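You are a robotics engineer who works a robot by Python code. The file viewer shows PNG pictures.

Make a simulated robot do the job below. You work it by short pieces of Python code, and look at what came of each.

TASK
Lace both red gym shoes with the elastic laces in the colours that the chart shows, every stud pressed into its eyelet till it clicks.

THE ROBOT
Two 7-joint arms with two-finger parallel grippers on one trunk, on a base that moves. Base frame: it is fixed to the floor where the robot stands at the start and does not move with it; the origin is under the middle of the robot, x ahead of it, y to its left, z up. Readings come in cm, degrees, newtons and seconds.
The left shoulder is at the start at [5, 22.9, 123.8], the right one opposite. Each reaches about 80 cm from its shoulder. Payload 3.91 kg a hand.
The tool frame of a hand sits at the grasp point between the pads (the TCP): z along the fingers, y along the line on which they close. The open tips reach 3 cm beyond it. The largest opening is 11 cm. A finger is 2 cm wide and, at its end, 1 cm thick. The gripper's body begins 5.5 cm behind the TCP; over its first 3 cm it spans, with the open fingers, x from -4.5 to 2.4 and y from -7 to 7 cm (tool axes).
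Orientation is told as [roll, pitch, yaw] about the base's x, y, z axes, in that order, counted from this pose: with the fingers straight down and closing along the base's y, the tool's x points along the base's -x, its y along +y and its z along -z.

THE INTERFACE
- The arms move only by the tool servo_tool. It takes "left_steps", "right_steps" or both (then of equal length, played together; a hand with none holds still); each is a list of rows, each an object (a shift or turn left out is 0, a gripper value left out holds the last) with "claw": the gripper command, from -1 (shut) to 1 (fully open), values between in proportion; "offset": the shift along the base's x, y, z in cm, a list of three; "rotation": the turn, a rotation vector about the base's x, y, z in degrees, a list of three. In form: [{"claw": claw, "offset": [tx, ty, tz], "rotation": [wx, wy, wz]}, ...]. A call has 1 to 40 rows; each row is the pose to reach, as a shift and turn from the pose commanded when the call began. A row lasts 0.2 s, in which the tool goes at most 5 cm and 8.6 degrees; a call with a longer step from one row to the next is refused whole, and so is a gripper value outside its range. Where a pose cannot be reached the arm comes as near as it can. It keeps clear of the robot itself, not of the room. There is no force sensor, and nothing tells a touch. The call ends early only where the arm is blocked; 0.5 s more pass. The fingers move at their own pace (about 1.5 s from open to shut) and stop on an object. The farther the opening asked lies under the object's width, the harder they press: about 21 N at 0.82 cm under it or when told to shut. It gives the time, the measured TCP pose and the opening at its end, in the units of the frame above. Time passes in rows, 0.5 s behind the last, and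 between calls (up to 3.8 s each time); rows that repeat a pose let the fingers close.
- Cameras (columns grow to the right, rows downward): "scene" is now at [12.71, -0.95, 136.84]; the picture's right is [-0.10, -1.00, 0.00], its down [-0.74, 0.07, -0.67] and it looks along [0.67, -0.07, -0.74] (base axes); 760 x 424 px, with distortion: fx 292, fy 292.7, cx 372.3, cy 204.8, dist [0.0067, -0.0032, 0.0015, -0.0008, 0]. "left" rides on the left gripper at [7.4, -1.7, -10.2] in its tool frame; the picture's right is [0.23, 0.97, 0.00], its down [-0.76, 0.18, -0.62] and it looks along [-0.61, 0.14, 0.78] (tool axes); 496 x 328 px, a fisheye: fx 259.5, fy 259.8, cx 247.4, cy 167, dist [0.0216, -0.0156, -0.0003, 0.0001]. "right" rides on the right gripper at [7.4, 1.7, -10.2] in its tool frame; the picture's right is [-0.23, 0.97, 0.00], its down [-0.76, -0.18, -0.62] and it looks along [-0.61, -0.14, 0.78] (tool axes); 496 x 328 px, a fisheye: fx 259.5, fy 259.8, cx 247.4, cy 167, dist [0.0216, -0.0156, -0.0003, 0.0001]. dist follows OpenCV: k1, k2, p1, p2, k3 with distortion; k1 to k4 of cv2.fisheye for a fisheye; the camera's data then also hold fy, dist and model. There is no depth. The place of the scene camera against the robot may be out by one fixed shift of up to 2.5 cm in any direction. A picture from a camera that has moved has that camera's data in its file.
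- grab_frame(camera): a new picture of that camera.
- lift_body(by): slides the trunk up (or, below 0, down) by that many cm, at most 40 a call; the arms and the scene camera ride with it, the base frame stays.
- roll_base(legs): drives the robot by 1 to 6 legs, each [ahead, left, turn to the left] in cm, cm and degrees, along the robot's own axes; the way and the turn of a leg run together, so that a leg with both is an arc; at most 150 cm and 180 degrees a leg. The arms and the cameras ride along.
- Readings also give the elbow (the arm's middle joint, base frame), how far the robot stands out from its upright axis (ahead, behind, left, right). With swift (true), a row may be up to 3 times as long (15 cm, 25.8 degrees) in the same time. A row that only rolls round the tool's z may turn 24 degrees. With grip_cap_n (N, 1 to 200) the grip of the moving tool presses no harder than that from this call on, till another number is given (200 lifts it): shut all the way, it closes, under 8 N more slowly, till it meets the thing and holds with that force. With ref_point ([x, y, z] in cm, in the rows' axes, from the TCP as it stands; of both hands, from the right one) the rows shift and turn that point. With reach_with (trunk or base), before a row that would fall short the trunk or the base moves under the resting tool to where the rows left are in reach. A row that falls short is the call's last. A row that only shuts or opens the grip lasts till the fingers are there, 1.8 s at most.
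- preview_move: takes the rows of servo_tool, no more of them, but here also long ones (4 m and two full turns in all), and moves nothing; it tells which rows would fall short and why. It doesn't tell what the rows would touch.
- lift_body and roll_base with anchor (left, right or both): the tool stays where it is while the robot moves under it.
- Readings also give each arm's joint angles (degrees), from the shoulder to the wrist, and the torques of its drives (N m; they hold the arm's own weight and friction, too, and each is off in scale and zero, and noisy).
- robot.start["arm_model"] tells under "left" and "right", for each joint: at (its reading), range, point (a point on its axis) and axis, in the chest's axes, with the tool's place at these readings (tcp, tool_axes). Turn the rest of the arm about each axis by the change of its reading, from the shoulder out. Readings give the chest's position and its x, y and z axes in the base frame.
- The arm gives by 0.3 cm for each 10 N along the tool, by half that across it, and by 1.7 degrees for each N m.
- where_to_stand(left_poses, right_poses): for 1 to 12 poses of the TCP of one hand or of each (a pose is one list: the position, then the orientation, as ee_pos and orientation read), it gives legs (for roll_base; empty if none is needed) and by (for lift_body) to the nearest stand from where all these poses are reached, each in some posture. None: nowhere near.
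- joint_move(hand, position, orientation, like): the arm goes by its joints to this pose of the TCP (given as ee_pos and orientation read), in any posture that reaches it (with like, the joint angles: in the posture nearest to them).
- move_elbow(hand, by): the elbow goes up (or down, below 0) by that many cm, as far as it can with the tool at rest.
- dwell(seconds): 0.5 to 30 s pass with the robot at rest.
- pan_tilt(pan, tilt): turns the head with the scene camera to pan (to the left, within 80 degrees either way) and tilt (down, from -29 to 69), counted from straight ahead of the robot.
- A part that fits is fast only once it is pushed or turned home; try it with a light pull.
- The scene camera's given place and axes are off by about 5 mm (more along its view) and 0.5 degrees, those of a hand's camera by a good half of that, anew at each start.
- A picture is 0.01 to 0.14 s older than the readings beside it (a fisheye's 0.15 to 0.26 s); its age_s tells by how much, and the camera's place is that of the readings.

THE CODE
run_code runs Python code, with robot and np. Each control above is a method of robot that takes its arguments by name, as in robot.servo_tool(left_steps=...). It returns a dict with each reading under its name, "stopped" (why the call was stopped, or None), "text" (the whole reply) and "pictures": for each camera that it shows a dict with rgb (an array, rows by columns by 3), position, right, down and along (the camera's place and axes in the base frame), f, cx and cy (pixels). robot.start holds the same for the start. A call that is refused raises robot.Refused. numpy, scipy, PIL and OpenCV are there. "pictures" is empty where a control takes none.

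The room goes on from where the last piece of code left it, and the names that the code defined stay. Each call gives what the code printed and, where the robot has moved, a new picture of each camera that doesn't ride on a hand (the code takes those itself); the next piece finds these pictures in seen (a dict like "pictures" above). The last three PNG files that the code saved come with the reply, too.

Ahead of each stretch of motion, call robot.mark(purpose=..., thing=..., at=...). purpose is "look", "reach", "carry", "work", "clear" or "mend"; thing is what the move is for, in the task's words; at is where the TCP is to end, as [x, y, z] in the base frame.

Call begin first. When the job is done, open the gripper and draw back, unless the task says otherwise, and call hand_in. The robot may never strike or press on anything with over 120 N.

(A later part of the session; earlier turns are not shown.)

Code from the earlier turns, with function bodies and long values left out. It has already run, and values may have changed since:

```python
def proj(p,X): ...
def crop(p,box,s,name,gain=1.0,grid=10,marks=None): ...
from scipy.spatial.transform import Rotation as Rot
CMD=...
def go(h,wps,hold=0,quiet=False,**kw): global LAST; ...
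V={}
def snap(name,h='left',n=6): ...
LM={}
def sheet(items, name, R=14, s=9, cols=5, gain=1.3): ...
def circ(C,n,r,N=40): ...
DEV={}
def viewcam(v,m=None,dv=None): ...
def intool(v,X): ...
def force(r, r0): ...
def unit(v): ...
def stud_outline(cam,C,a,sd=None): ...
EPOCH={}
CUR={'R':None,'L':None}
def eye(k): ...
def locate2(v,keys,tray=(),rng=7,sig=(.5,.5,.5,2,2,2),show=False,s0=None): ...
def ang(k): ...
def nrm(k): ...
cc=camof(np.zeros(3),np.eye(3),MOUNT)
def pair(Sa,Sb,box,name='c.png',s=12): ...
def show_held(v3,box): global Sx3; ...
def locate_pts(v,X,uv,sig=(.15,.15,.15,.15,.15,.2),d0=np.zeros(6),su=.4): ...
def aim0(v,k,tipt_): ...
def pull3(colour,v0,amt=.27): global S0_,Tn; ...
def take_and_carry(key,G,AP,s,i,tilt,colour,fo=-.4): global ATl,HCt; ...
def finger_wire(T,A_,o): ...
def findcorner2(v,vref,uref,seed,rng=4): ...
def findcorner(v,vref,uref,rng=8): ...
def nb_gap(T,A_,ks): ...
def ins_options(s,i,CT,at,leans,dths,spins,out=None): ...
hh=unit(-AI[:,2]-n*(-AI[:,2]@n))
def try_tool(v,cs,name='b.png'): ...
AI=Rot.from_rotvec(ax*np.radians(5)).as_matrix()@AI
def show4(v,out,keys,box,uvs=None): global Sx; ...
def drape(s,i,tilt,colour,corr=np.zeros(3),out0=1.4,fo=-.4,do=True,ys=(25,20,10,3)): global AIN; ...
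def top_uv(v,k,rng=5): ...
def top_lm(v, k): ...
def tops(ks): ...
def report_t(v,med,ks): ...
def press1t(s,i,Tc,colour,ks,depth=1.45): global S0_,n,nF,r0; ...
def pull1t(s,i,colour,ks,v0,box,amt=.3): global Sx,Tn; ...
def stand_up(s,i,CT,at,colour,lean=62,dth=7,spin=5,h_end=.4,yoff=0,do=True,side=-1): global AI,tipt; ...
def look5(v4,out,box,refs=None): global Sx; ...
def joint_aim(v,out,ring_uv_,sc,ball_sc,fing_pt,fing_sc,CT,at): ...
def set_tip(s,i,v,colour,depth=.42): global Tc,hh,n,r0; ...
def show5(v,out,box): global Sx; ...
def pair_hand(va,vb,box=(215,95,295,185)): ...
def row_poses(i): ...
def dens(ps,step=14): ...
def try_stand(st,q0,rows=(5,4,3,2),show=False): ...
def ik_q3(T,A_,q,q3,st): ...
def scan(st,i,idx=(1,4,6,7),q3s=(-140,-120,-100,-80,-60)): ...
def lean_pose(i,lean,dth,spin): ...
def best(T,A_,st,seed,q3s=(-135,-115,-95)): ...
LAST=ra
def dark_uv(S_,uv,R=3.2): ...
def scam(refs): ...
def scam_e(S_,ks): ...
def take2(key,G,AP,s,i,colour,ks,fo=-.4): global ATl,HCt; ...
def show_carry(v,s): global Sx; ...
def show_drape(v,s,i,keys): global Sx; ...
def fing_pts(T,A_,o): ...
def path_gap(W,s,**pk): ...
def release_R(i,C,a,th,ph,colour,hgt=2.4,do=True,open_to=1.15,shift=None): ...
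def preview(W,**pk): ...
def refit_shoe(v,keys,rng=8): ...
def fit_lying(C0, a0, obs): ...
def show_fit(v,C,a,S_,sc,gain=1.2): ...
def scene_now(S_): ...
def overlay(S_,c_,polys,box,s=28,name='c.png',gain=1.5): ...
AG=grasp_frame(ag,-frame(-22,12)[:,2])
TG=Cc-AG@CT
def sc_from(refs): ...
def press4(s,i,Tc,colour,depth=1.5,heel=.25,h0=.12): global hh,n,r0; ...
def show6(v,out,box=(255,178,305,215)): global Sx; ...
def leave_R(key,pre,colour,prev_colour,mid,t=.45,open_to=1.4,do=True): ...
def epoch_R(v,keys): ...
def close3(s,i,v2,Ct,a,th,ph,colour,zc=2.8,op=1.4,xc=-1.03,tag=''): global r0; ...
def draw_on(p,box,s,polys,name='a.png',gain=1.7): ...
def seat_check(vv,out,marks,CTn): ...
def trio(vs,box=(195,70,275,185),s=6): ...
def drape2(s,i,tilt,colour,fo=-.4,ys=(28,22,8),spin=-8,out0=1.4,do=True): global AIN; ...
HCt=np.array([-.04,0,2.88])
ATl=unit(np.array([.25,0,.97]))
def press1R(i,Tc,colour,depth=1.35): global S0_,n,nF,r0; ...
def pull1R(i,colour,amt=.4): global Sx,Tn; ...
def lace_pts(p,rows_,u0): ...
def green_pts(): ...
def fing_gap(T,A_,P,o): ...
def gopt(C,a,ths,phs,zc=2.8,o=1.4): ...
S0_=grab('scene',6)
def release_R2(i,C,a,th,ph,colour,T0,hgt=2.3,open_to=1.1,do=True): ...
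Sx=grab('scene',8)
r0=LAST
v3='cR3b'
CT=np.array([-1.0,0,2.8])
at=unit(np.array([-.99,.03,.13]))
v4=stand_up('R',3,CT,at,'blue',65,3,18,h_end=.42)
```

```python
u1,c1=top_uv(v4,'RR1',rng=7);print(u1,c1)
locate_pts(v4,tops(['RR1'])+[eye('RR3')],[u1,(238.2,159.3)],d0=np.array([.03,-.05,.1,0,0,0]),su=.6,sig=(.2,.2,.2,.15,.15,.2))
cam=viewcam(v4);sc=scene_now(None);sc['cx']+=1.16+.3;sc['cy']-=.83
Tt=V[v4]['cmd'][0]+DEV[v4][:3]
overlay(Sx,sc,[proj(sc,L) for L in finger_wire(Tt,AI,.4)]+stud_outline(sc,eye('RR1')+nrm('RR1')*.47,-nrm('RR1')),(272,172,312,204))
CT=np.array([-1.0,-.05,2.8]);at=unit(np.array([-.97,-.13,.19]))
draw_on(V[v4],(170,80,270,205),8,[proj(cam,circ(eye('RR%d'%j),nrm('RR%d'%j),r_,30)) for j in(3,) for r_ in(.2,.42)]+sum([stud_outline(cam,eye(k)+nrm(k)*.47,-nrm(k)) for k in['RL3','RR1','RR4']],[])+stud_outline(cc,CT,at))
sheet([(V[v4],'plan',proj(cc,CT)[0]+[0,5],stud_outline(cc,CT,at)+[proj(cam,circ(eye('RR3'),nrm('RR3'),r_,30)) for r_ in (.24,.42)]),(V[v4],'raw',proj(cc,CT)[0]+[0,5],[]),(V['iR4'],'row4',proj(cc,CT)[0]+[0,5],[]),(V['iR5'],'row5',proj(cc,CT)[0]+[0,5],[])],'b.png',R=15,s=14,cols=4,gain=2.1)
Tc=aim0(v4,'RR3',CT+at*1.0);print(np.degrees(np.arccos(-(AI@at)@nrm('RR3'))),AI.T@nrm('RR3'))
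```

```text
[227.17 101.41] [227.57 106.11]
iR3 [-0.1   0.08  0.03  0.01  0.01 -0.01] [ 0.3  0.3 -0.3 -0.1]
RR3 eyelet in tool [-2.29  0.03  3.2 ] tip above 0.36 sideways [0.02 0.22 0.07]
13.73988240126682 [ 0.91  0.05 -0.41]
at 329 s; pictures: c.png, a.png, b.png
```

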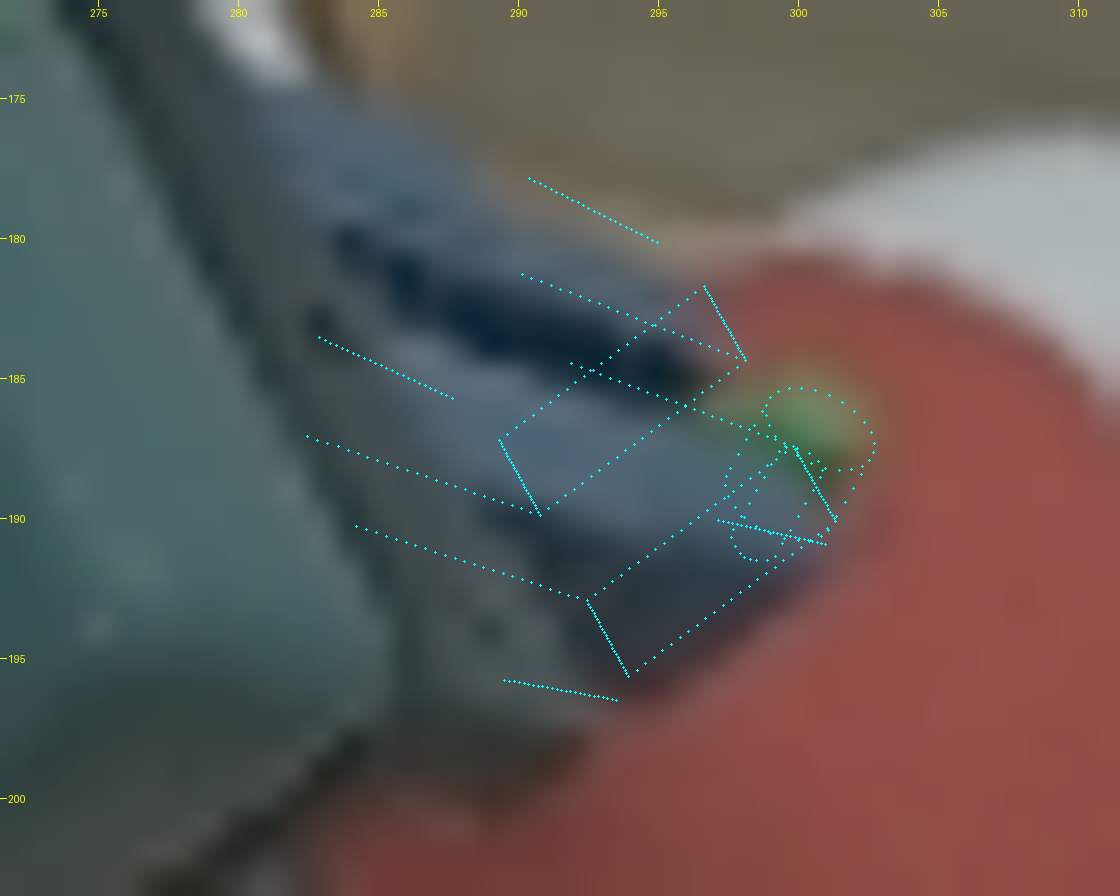

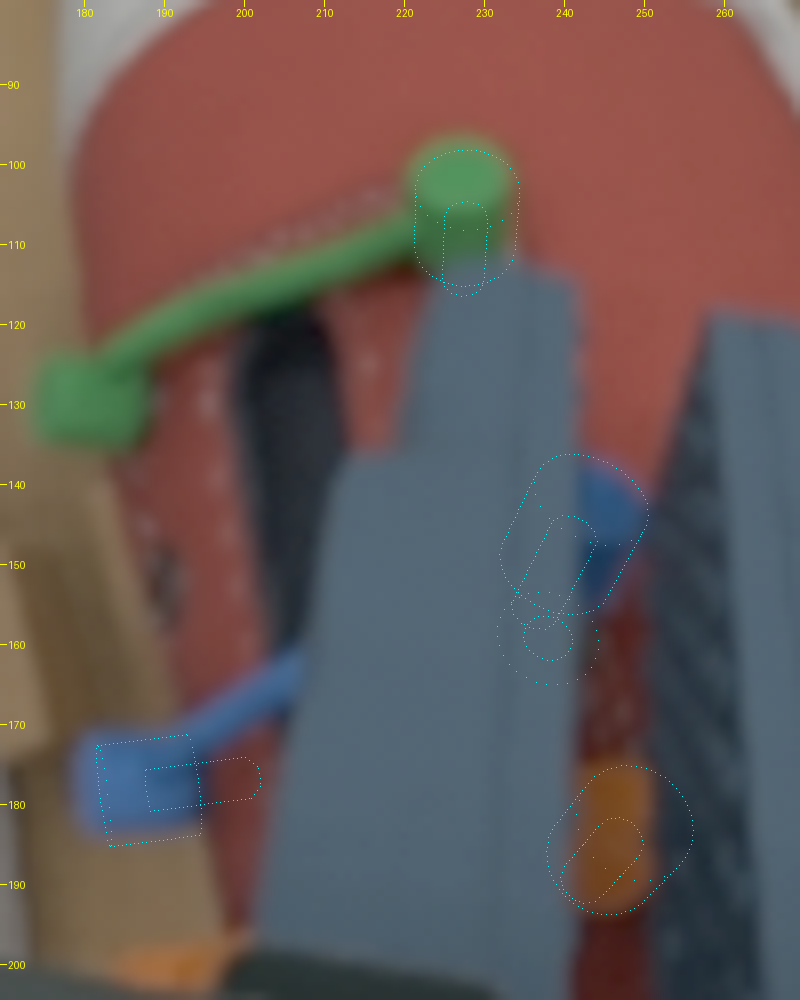

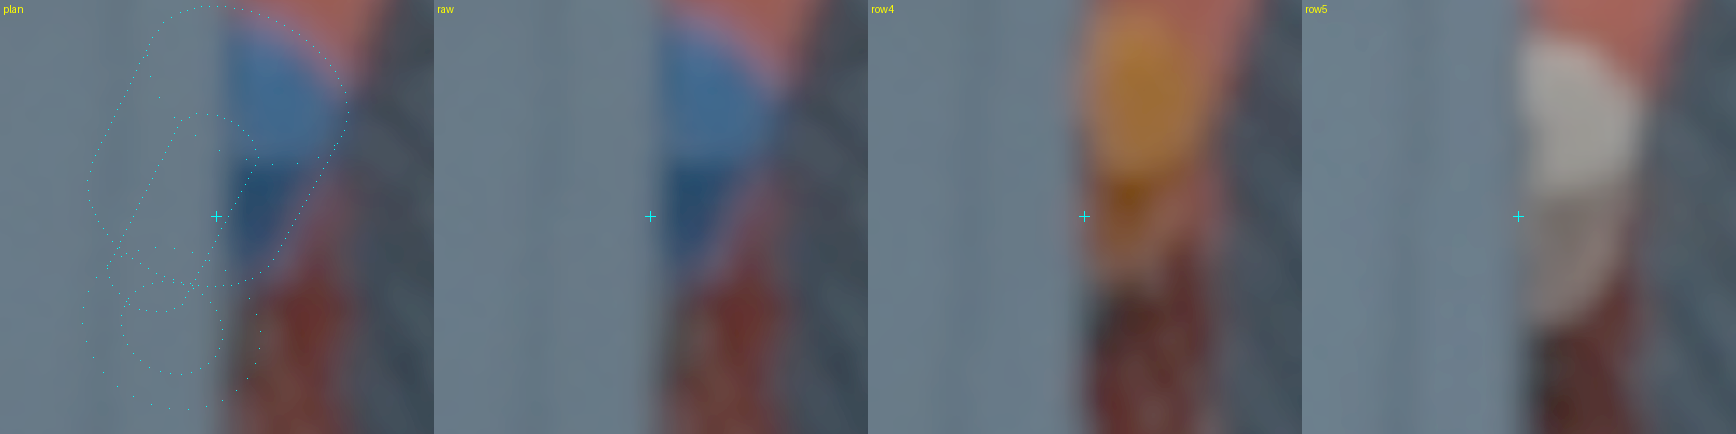

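```python
n=nrm('RR3');Tc=aim0(v4,'RR3',CT+at*.81-AI.T@n*.19)
r=press4('R',3,Tc,'blue',depth=1.6,heel=.2);show6('pRR3','RR3',(265,170,315,207));trio(['iR3','pRR3'],(195,80,275,195),7)
```

```text
RR3 eyelet in tool [-2.29  0.03  3.2 ] tip above 0.36 sideways [0.   0.21 0.03]
t 330.8 rows 7 stop None pos [64.79, -4.35, 90.91] err [ 0.32 -0.56  0.86] [-0.11 -1.46 -0.86] open 0.85 q [92.9, 92.3, -110.7, 122.4, -138.0, 41.1, 16.4] chest z 112.61
F axial 13.0 heelward 4.6 side 4.1 open 0.85 travel -1.05 heelward 0.08 side -0.03
at 331 s; pictures: scene, c.png, a.png
```

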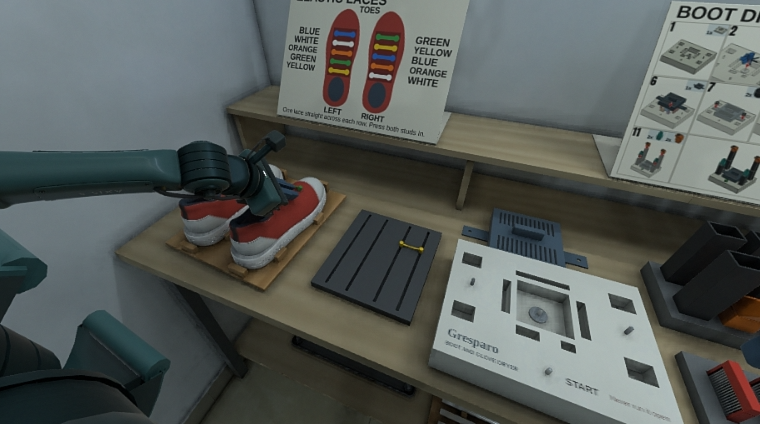

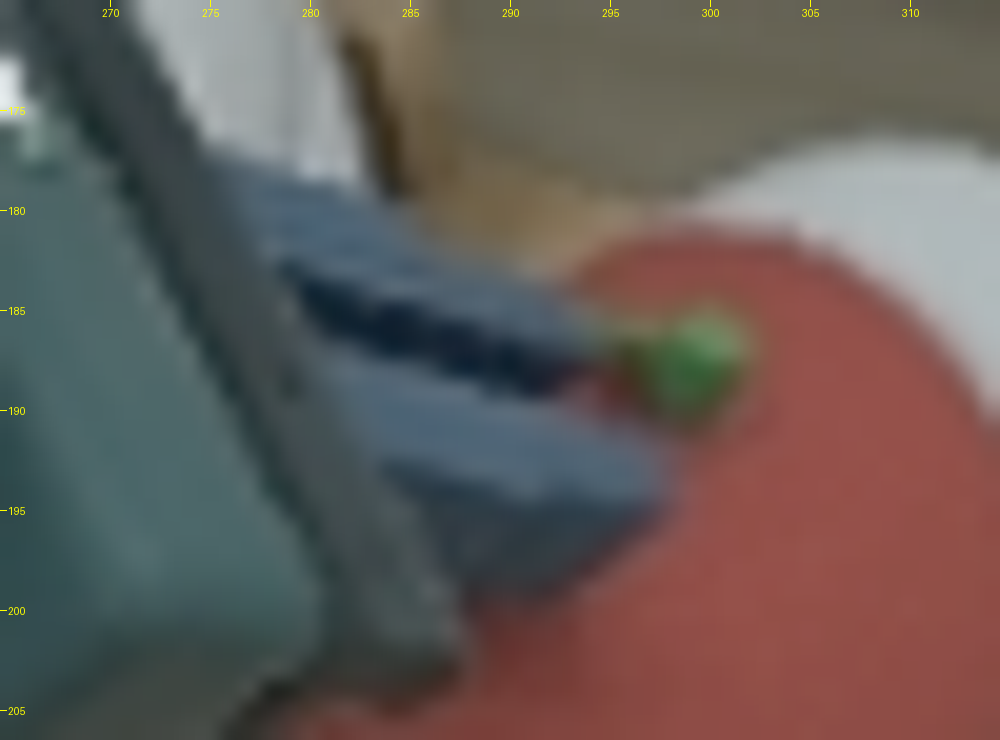

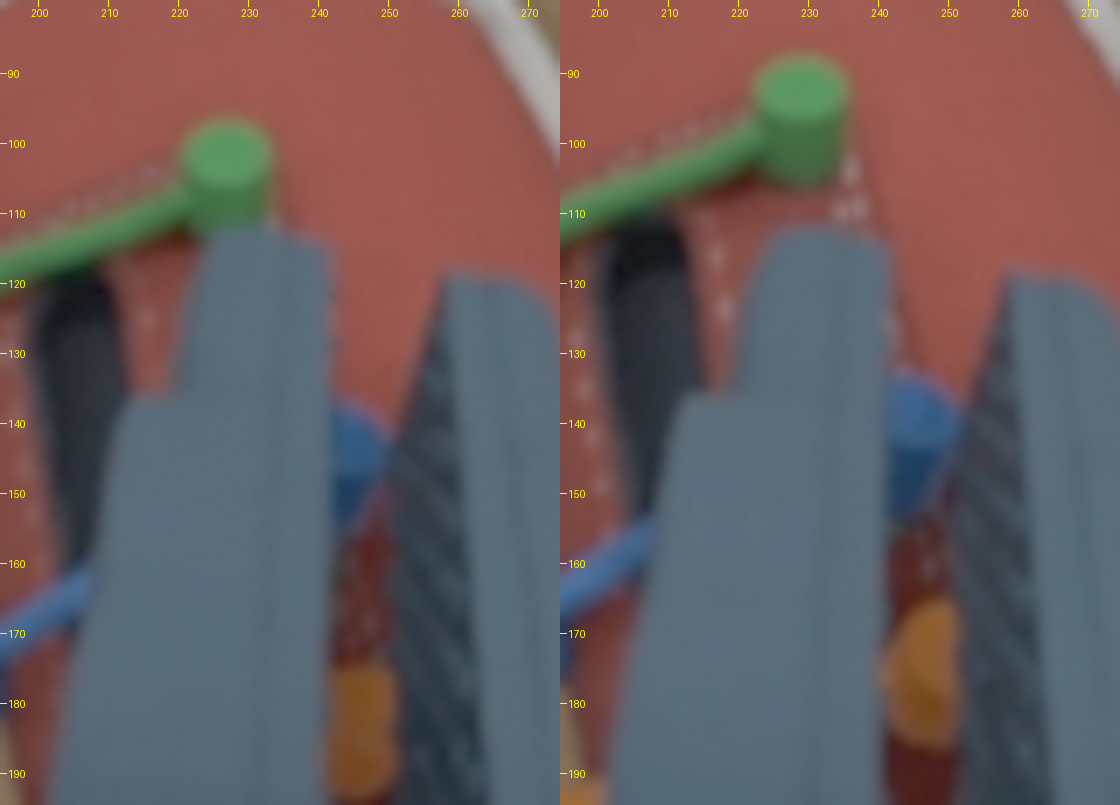

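```python
vv='pRR3';DEV[vv]=np.r_[DEV[v4][:3]+np.array([.22,-.47,.71]),-.11,-1.46,-.86]
u1=top_uv(vv,'RR1',rng=8)[0];print(u1)
Et=seat_check(vv,'RR3',[(tops(['RR1'])[0],u1)],CT+[.22,0,-.08]);nt=AI.T@n
sheet([(V[vv],'seated',proj(cc,CT)[0],stud_outline(cc,Et+nt*.47,-nt)+[proj(cc,circ(Et,nt,.42,30))]),(V[vv],'raw',proj(cc,CT)[0],[]),(V['p2RR4'],'row4',proj(cc,CT)[0],[]),(V['pRR5'],'row5',proj(cc,CT)[0],[])],'b.png',R=16,s=14,cols=4,gain=2.3)
sc=scene_now(None);sc['cx']+=1.16;sc['cy']-=.83
Tt=V[vv]['cmd'][0]+DEV[vv][:3];At=Rot.from_rotvec(np.radians(DEV[vv][3:])).as_matrix()@AI
overlay(Sx,sc,[proj(sc,L) for L in finger_wire(Tt,At,.42)]+stud_outline(sc,eye('RR1')+nrm('RR1')*.47,-nrm('RR1')),(272,172,312,204))
print('gap to orange head',nb_gap(Tt,At,['RR4']))
```

```text
[229.06  92.2 ]
pRR3 [ 0.1  -0.47  0.72 -0.12 -1.46 -0.87] [ 0.1 -0. ]
eyelet in tool [-1.35 -0.01  2.82] head over eyelet 0.56 seated head would show at [[242.54 147.04]]
gap to orange head 0.12420800288475564
at 331 s; pictures: b.png, c.png
```

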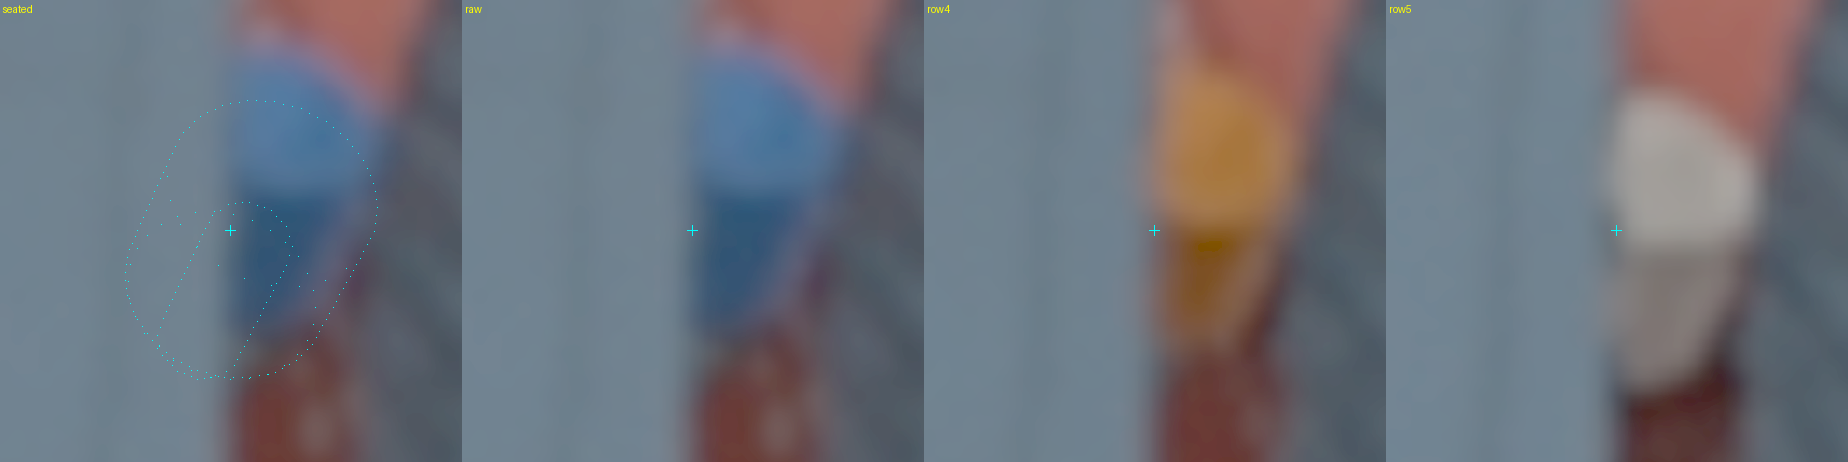

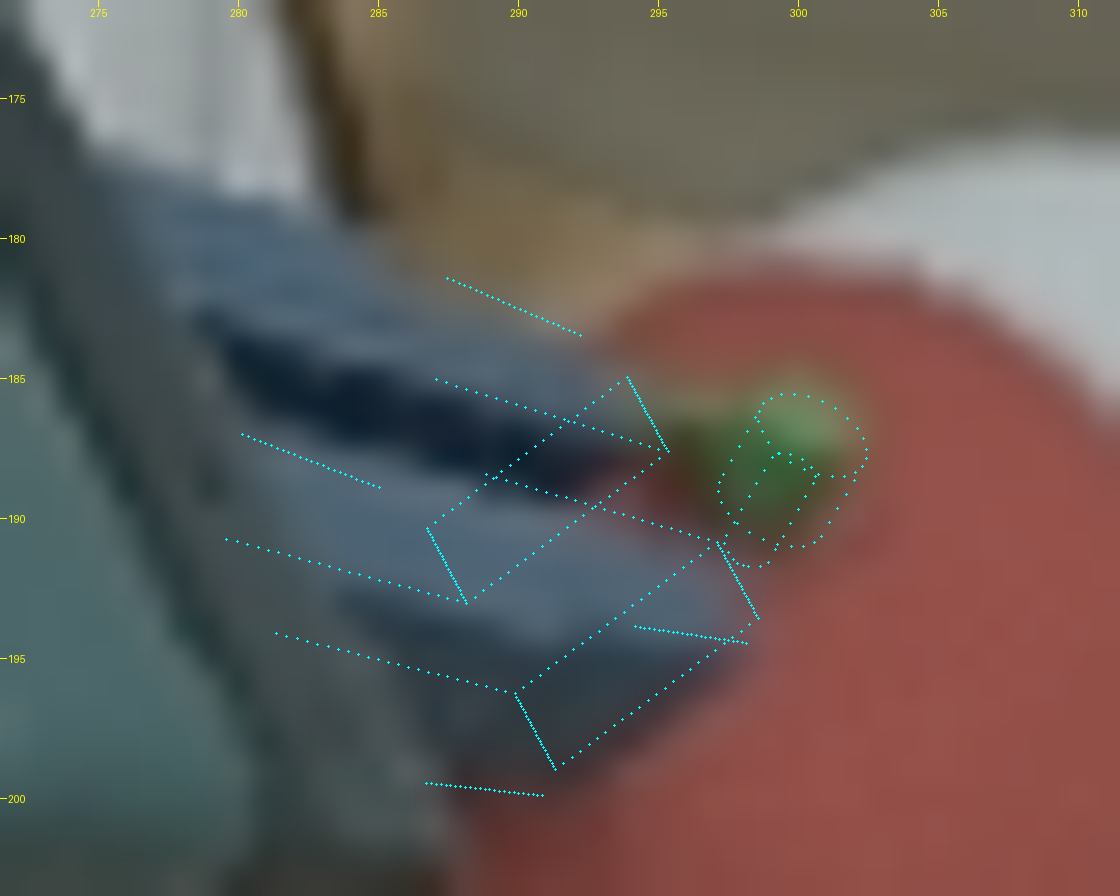

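```python
T_=CMD['left'][0]-hh*.2-AI[:,1]*.2-n*.12
robot.mark(purpose='work',thing='blue lace, second stud',at=T_.tolist())
r=go('left',[(T_,AI,None,.5)],hold=2);show6('p2RR3','RR3',(265,170,315,207));trio(['pRR3','p2RR3'],(215,80,275,195),8)
```

```text
t 331.5 rows 3 stop None pos [64.81, -4.31, 90.91] err [ 0.08 -0.66  0.95] [-0.28 -1.37 -0.87] open 0.85 q [92.9, 92.2, -110.5, 122.0, -137.2, 41.0, 15.7] chest z 112.62
F axial 15.0 heelward -0.7 side 0.5 open 0.85 travel -1.07 heelward 0.07 side -0.06
at 332 s; pictures: scene, c.png, a.png
```

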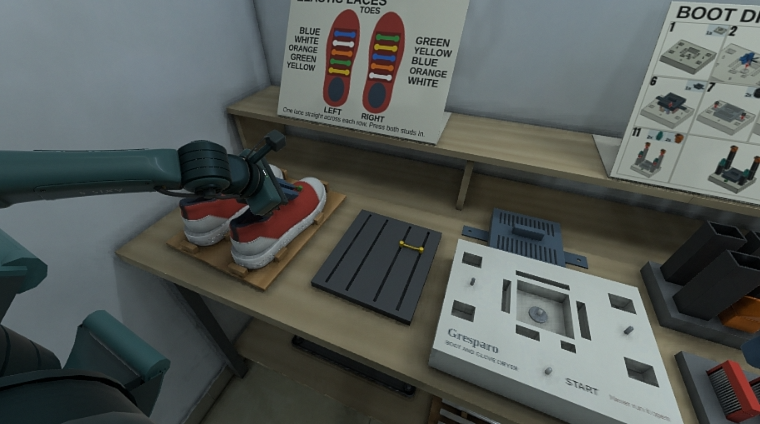

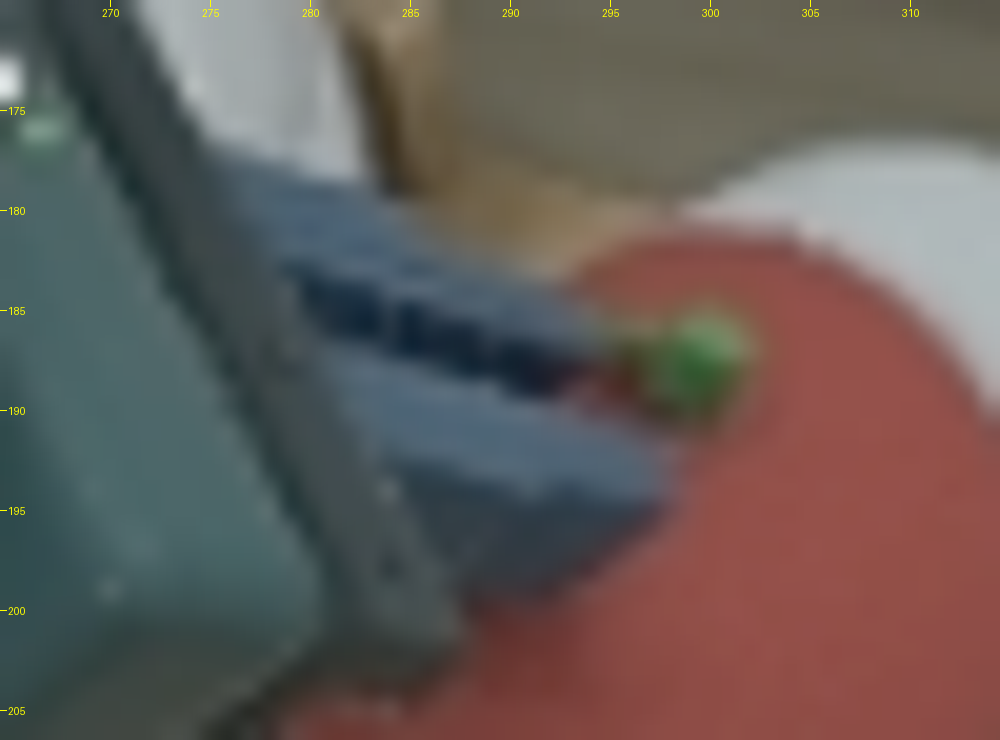

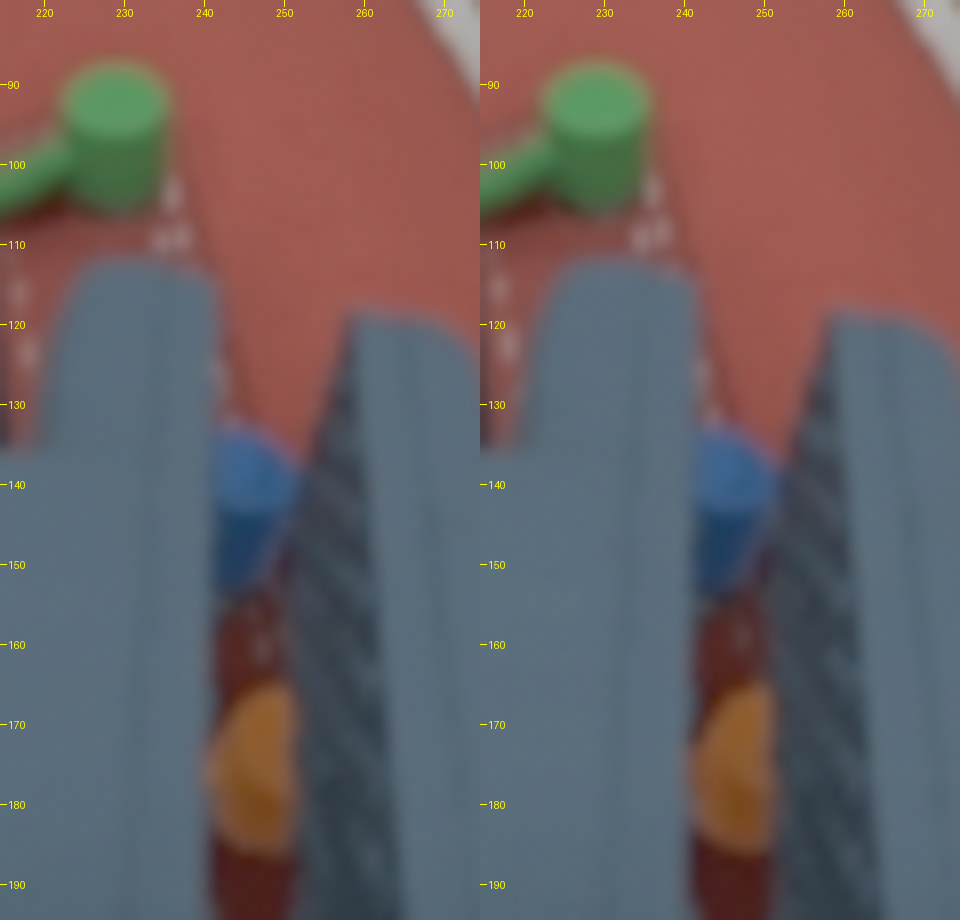

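```python
def seated_sheet(vv,ks,name='a.png'):
    cam=viewcam(vv);return [(V[vv],vv+' '+k,proj(cam,eye(k)+nrm(k)*.45)[0],stud_outline(cam,eye(k)+nrm(k)*.47,-nrm(k))+[proj(cam,circ(eye(k),nrm(k),.42,30))]) for k in ks]
DEV['p2RR3']=DEV['pRR3'].copy()
its=seated_sheet('p2RR3',['RR1','RR3','RR4'])
cur=CUR['R'];CUR['R']=EPOCH['pRR4']['R'];its+=seated_sheet('pRR4',['RR1','RR4','RR5']);CUR['R']=cur
sheet(its,'a.png',R=15,s=14,cols=3,gain=2.2)
```

```text
at 332 s; pictures: a.png
```

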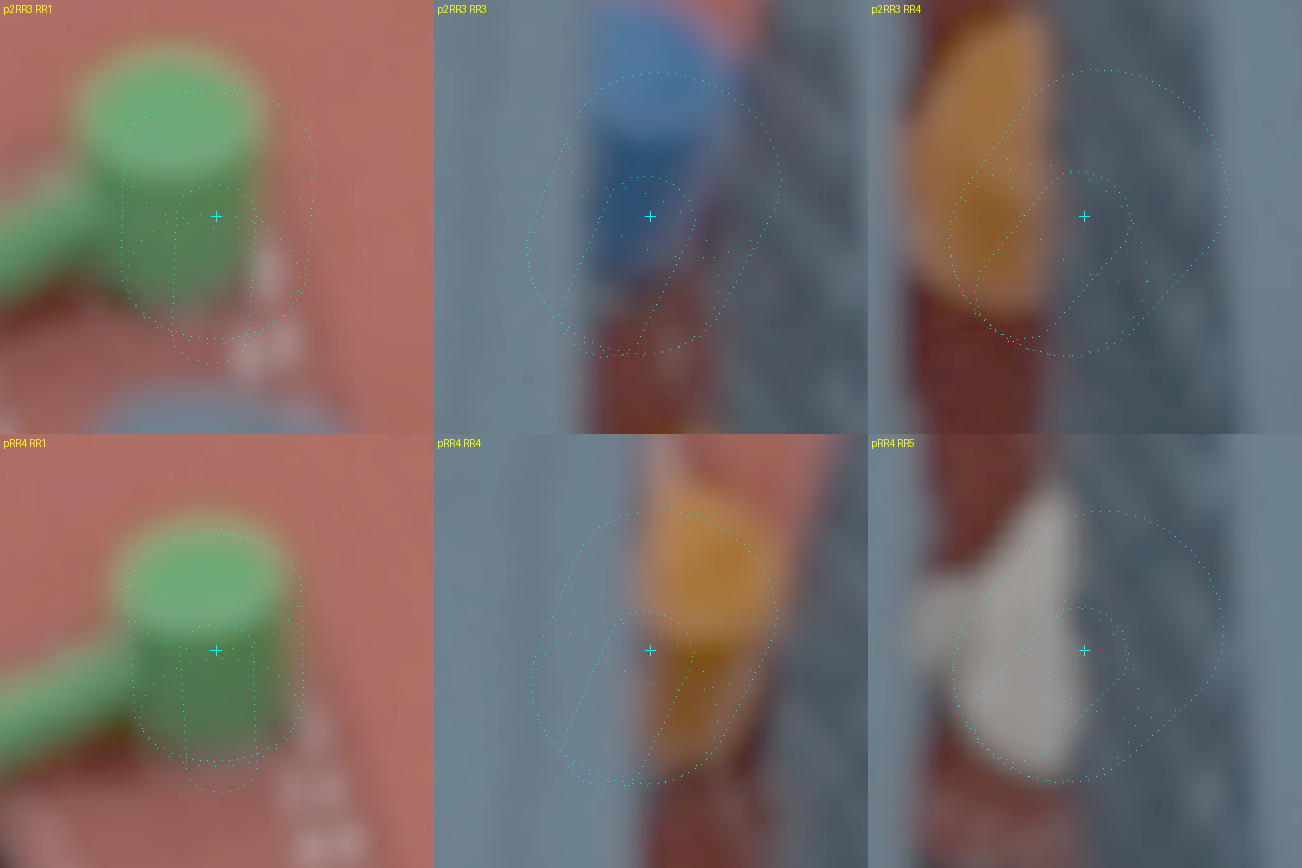

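```python
r=pull3('blue',v4,amt=.5);show6('uRR3','RR3',(265,170,315,207));trio(['p2RR3','uRR3'],(215,80,275,195),8);pair(S0_,Sx,(265,170,315,207))
```

```text
t 332.4 rows 4 stop None pos [64.86, -4.55, 91.1] err [ 0.03  0.05 -0.11] [0.24 0.05 0.13] open 0.85 q [93.3, 91.5, -109.5, 122.7, -135.4, 44.3, 15.7] chest z 112.57
F axial -2.0 heelward 2.9 side -1.6 open 0.85 travel -0.83 heelward 0.08 side 0.02
at 332 s; pictures: scene, a.png, c.png
```

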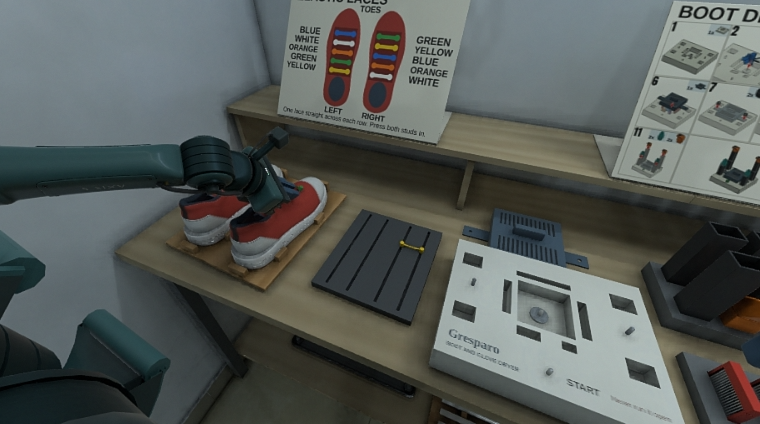

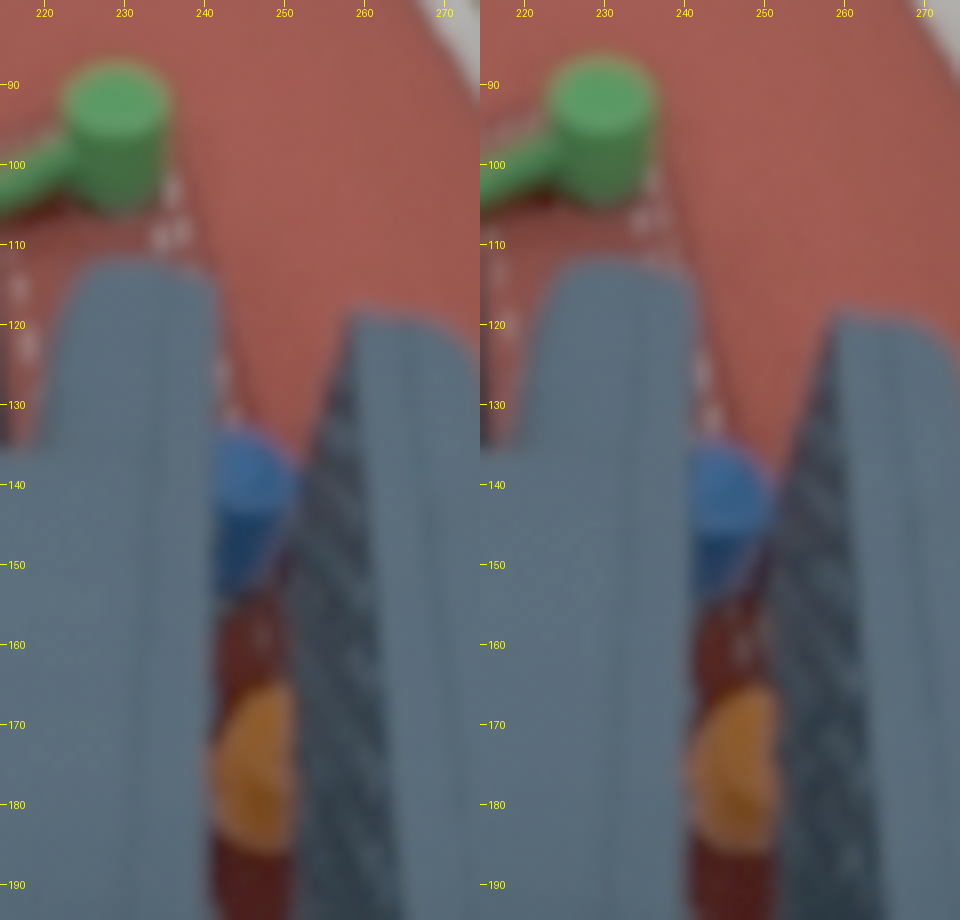

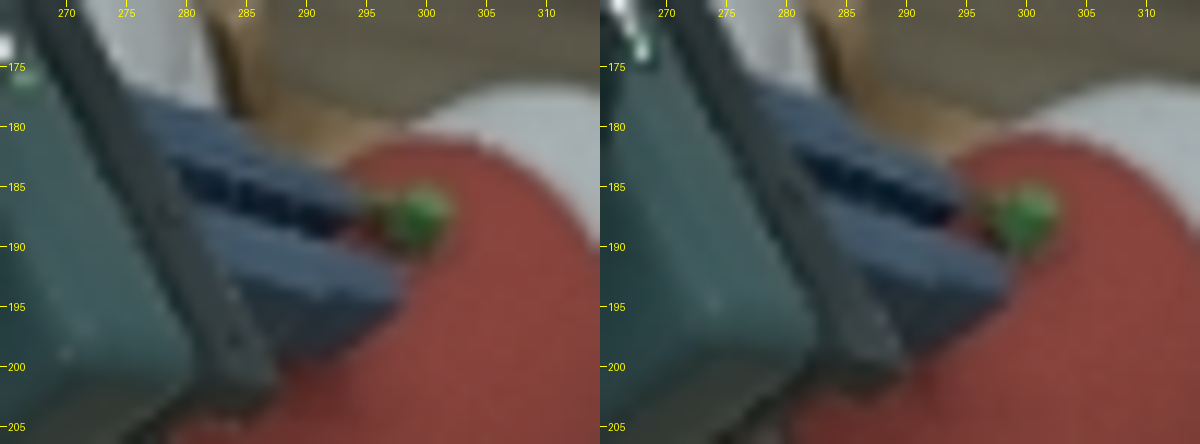

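```python
Tn=CMD['left'][0]-hh*.12+AI[:,1]*.05-n*.15
robot.mark(purpose='work',thing='blue lace, light pull',at=(Tn+n*.45).tolist())
r=go('left',[(Tn+n*.45,AI,None)],hold=2);show6('u2RR3','RR3',(265,170,315,207));trio(['p2RR3','uRR3','u2RR3'],(215,80,275,195),8);pair(S0_,Sx,(265,170,315,207))
```

```text
t 333.1 rows 3 stop None pos [64.73, -4.81, 91.25] err [-0.2   0.07 -0.11] [0.02 0.21 0.17] open 0.84 q [93.5, 91.0, -109.2, 122.9, -135.2, 45.1, 16.0] chest z 112.58
F axial -2.6 heelward -1.5 side -3.1 open 0.84 travel -0.56 heelward 0.15 side 0.22
at 333 s; pictures: scene, a.png, c.png
```

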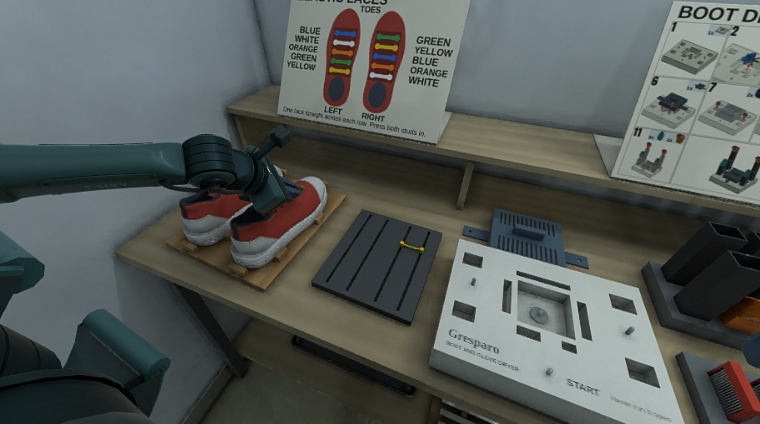

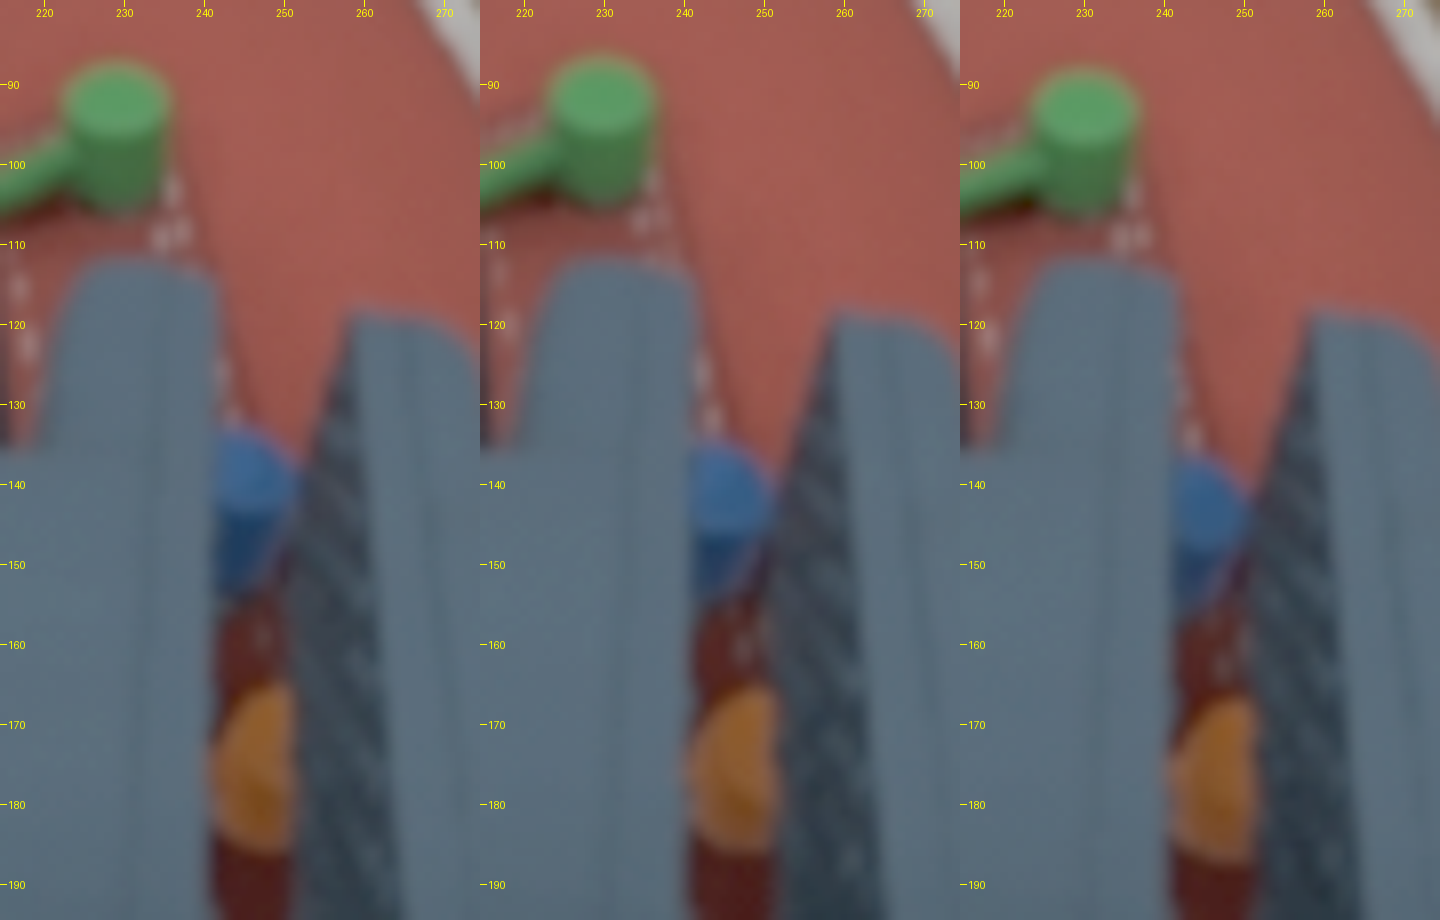

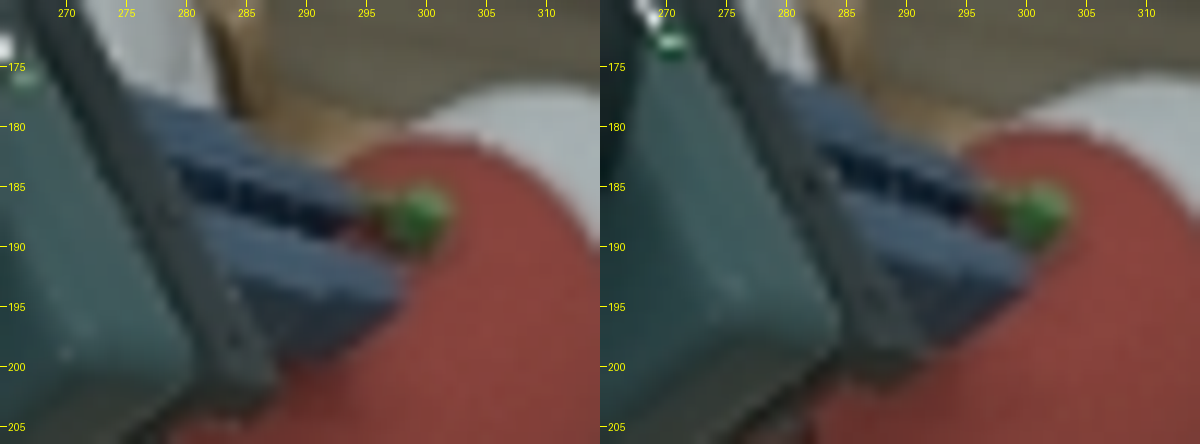

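```python
v,G,AP=leave_R('B2L',-6,'yellow','blue',(65.5,-14,95))
```

```text
14 {'wall': 28.1, 'shoe': 4.2, 'shelf': 13.5, 'box': 7.4, 'elbow': 10.8, 'ikerr': 0.0} [  91.   30. -108.   82.  -90.   78.  -34.]
[3.4, 9, 9, 9, 9, 9, 9, 9]
t 337.7 rows 16 stop None pos [67.0, -28.77, 84.98] err [-0.17  0.14  0.01] [ 0.2  -0.03 -0.05] open 2.21 q [92.5, 29.5, -110.1, 81.6, -88.5, 76.8, -34.5] chest z 112.52
elbow [52.16, -6.42, 113.06]
{'B2L': array([244., 113.]), 'B2R': array([262.,  49.])}
at 338 s; pictures: scene, a.png, c.png
```

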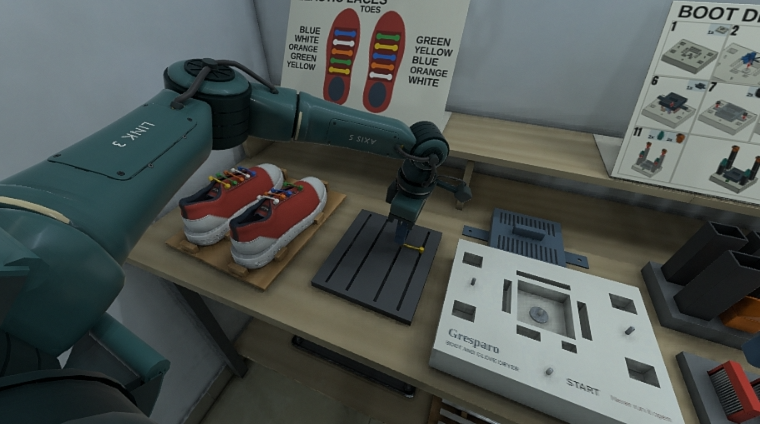

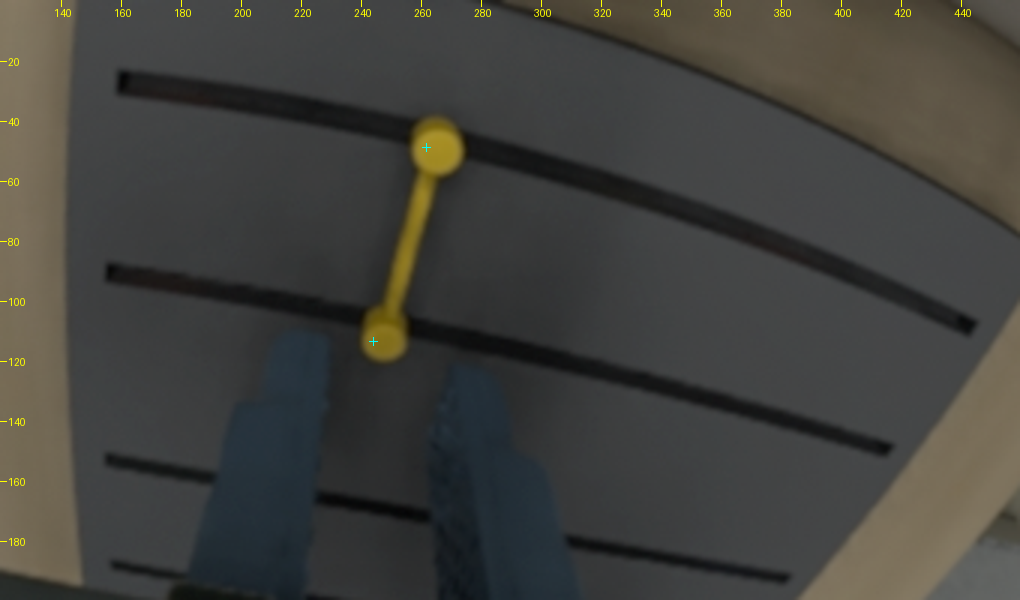

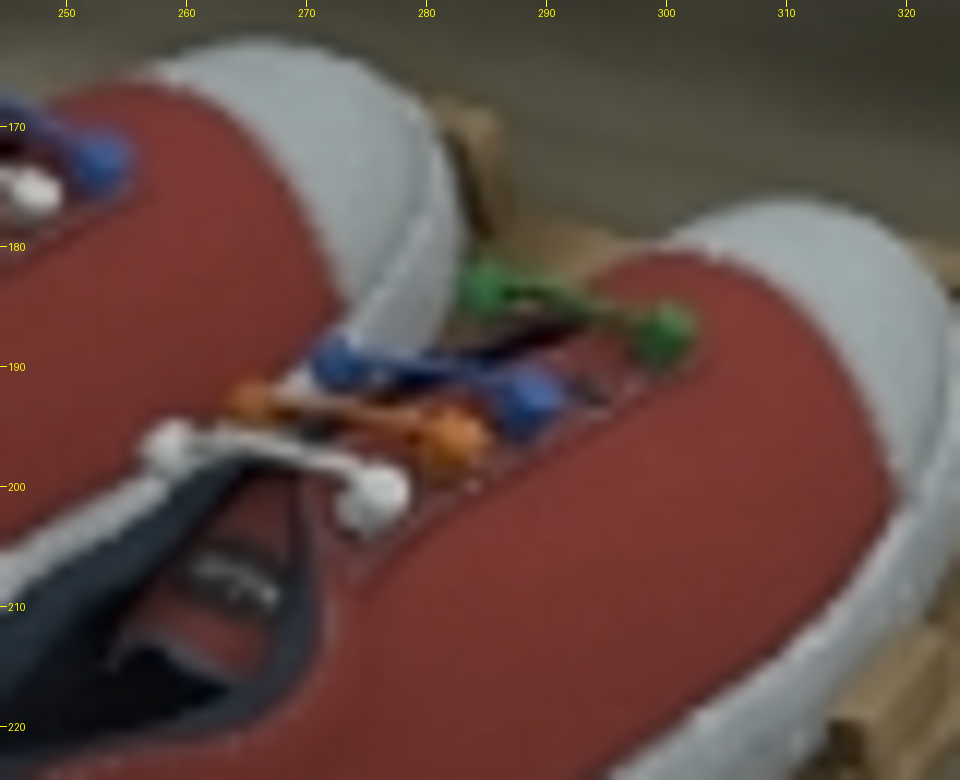

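```python
ks=['B2L','B2R']
locate2(v,[],ks,rng=10,sig=(.2,.2,.12,.2,.2,.3),show=True,s0=DEV[v])
t=intool(v,LM['B2L']);want=AP.T@(LM['B2L']-G);Gc=CMD['left'][0]+AP@(t-want);print(t,want,Gc-G)
v=take_and_carry('B2L',Gc,AP,'R',2,41,'yellow',fo=-1.2);show_carry(v,'R');print(HCt,ATl)
crop(Sx,(265,165,315,205),22,'c.png',1.3,grid=5)
```

```text
hB2L [ 0.05  0.1   0.06  0.02 -0.01  0.13] res 0.3
[0.29 0.04 4.72] [-0.05  0.    2.48] [-0.05 -0.1  -0.06]
t 339.3 rows 4 stop None pos [67.17, -28.86, 82.66] err [ 0.05  0.15 -0.05] [ 0.11  0.08 -0.04] open 0.75 q [90.1, 28.8, -110.7, 80.1, -89.8, 74.7, -34.6] chest z 112.52
16 {'wall': 17.6, 'shoe': 10.2, 'shelf': 13.5, 'box': 5.8, 'elbow': 13.5, 'ikerr': 0.0} [  98.   73. -102.   75.  -59.   84.  -60.]
t 343.0 rows 18 stop None pos [66.88, -2.01, 95.64] err [-0.08 -0.05  0.14] [ 0.18 -0.13  0.14] open 0.75 q [99.9, 72.9, -103.0, 75.8, -59.0, 84.6, -59.0] chest z 112.4
elbow [38.69, 11.99, 113.67]
[-0.01  0.    2.88] [ 0.1  -0.    0.99]
at 343 s; pictures: scene, a.png, c.png
```

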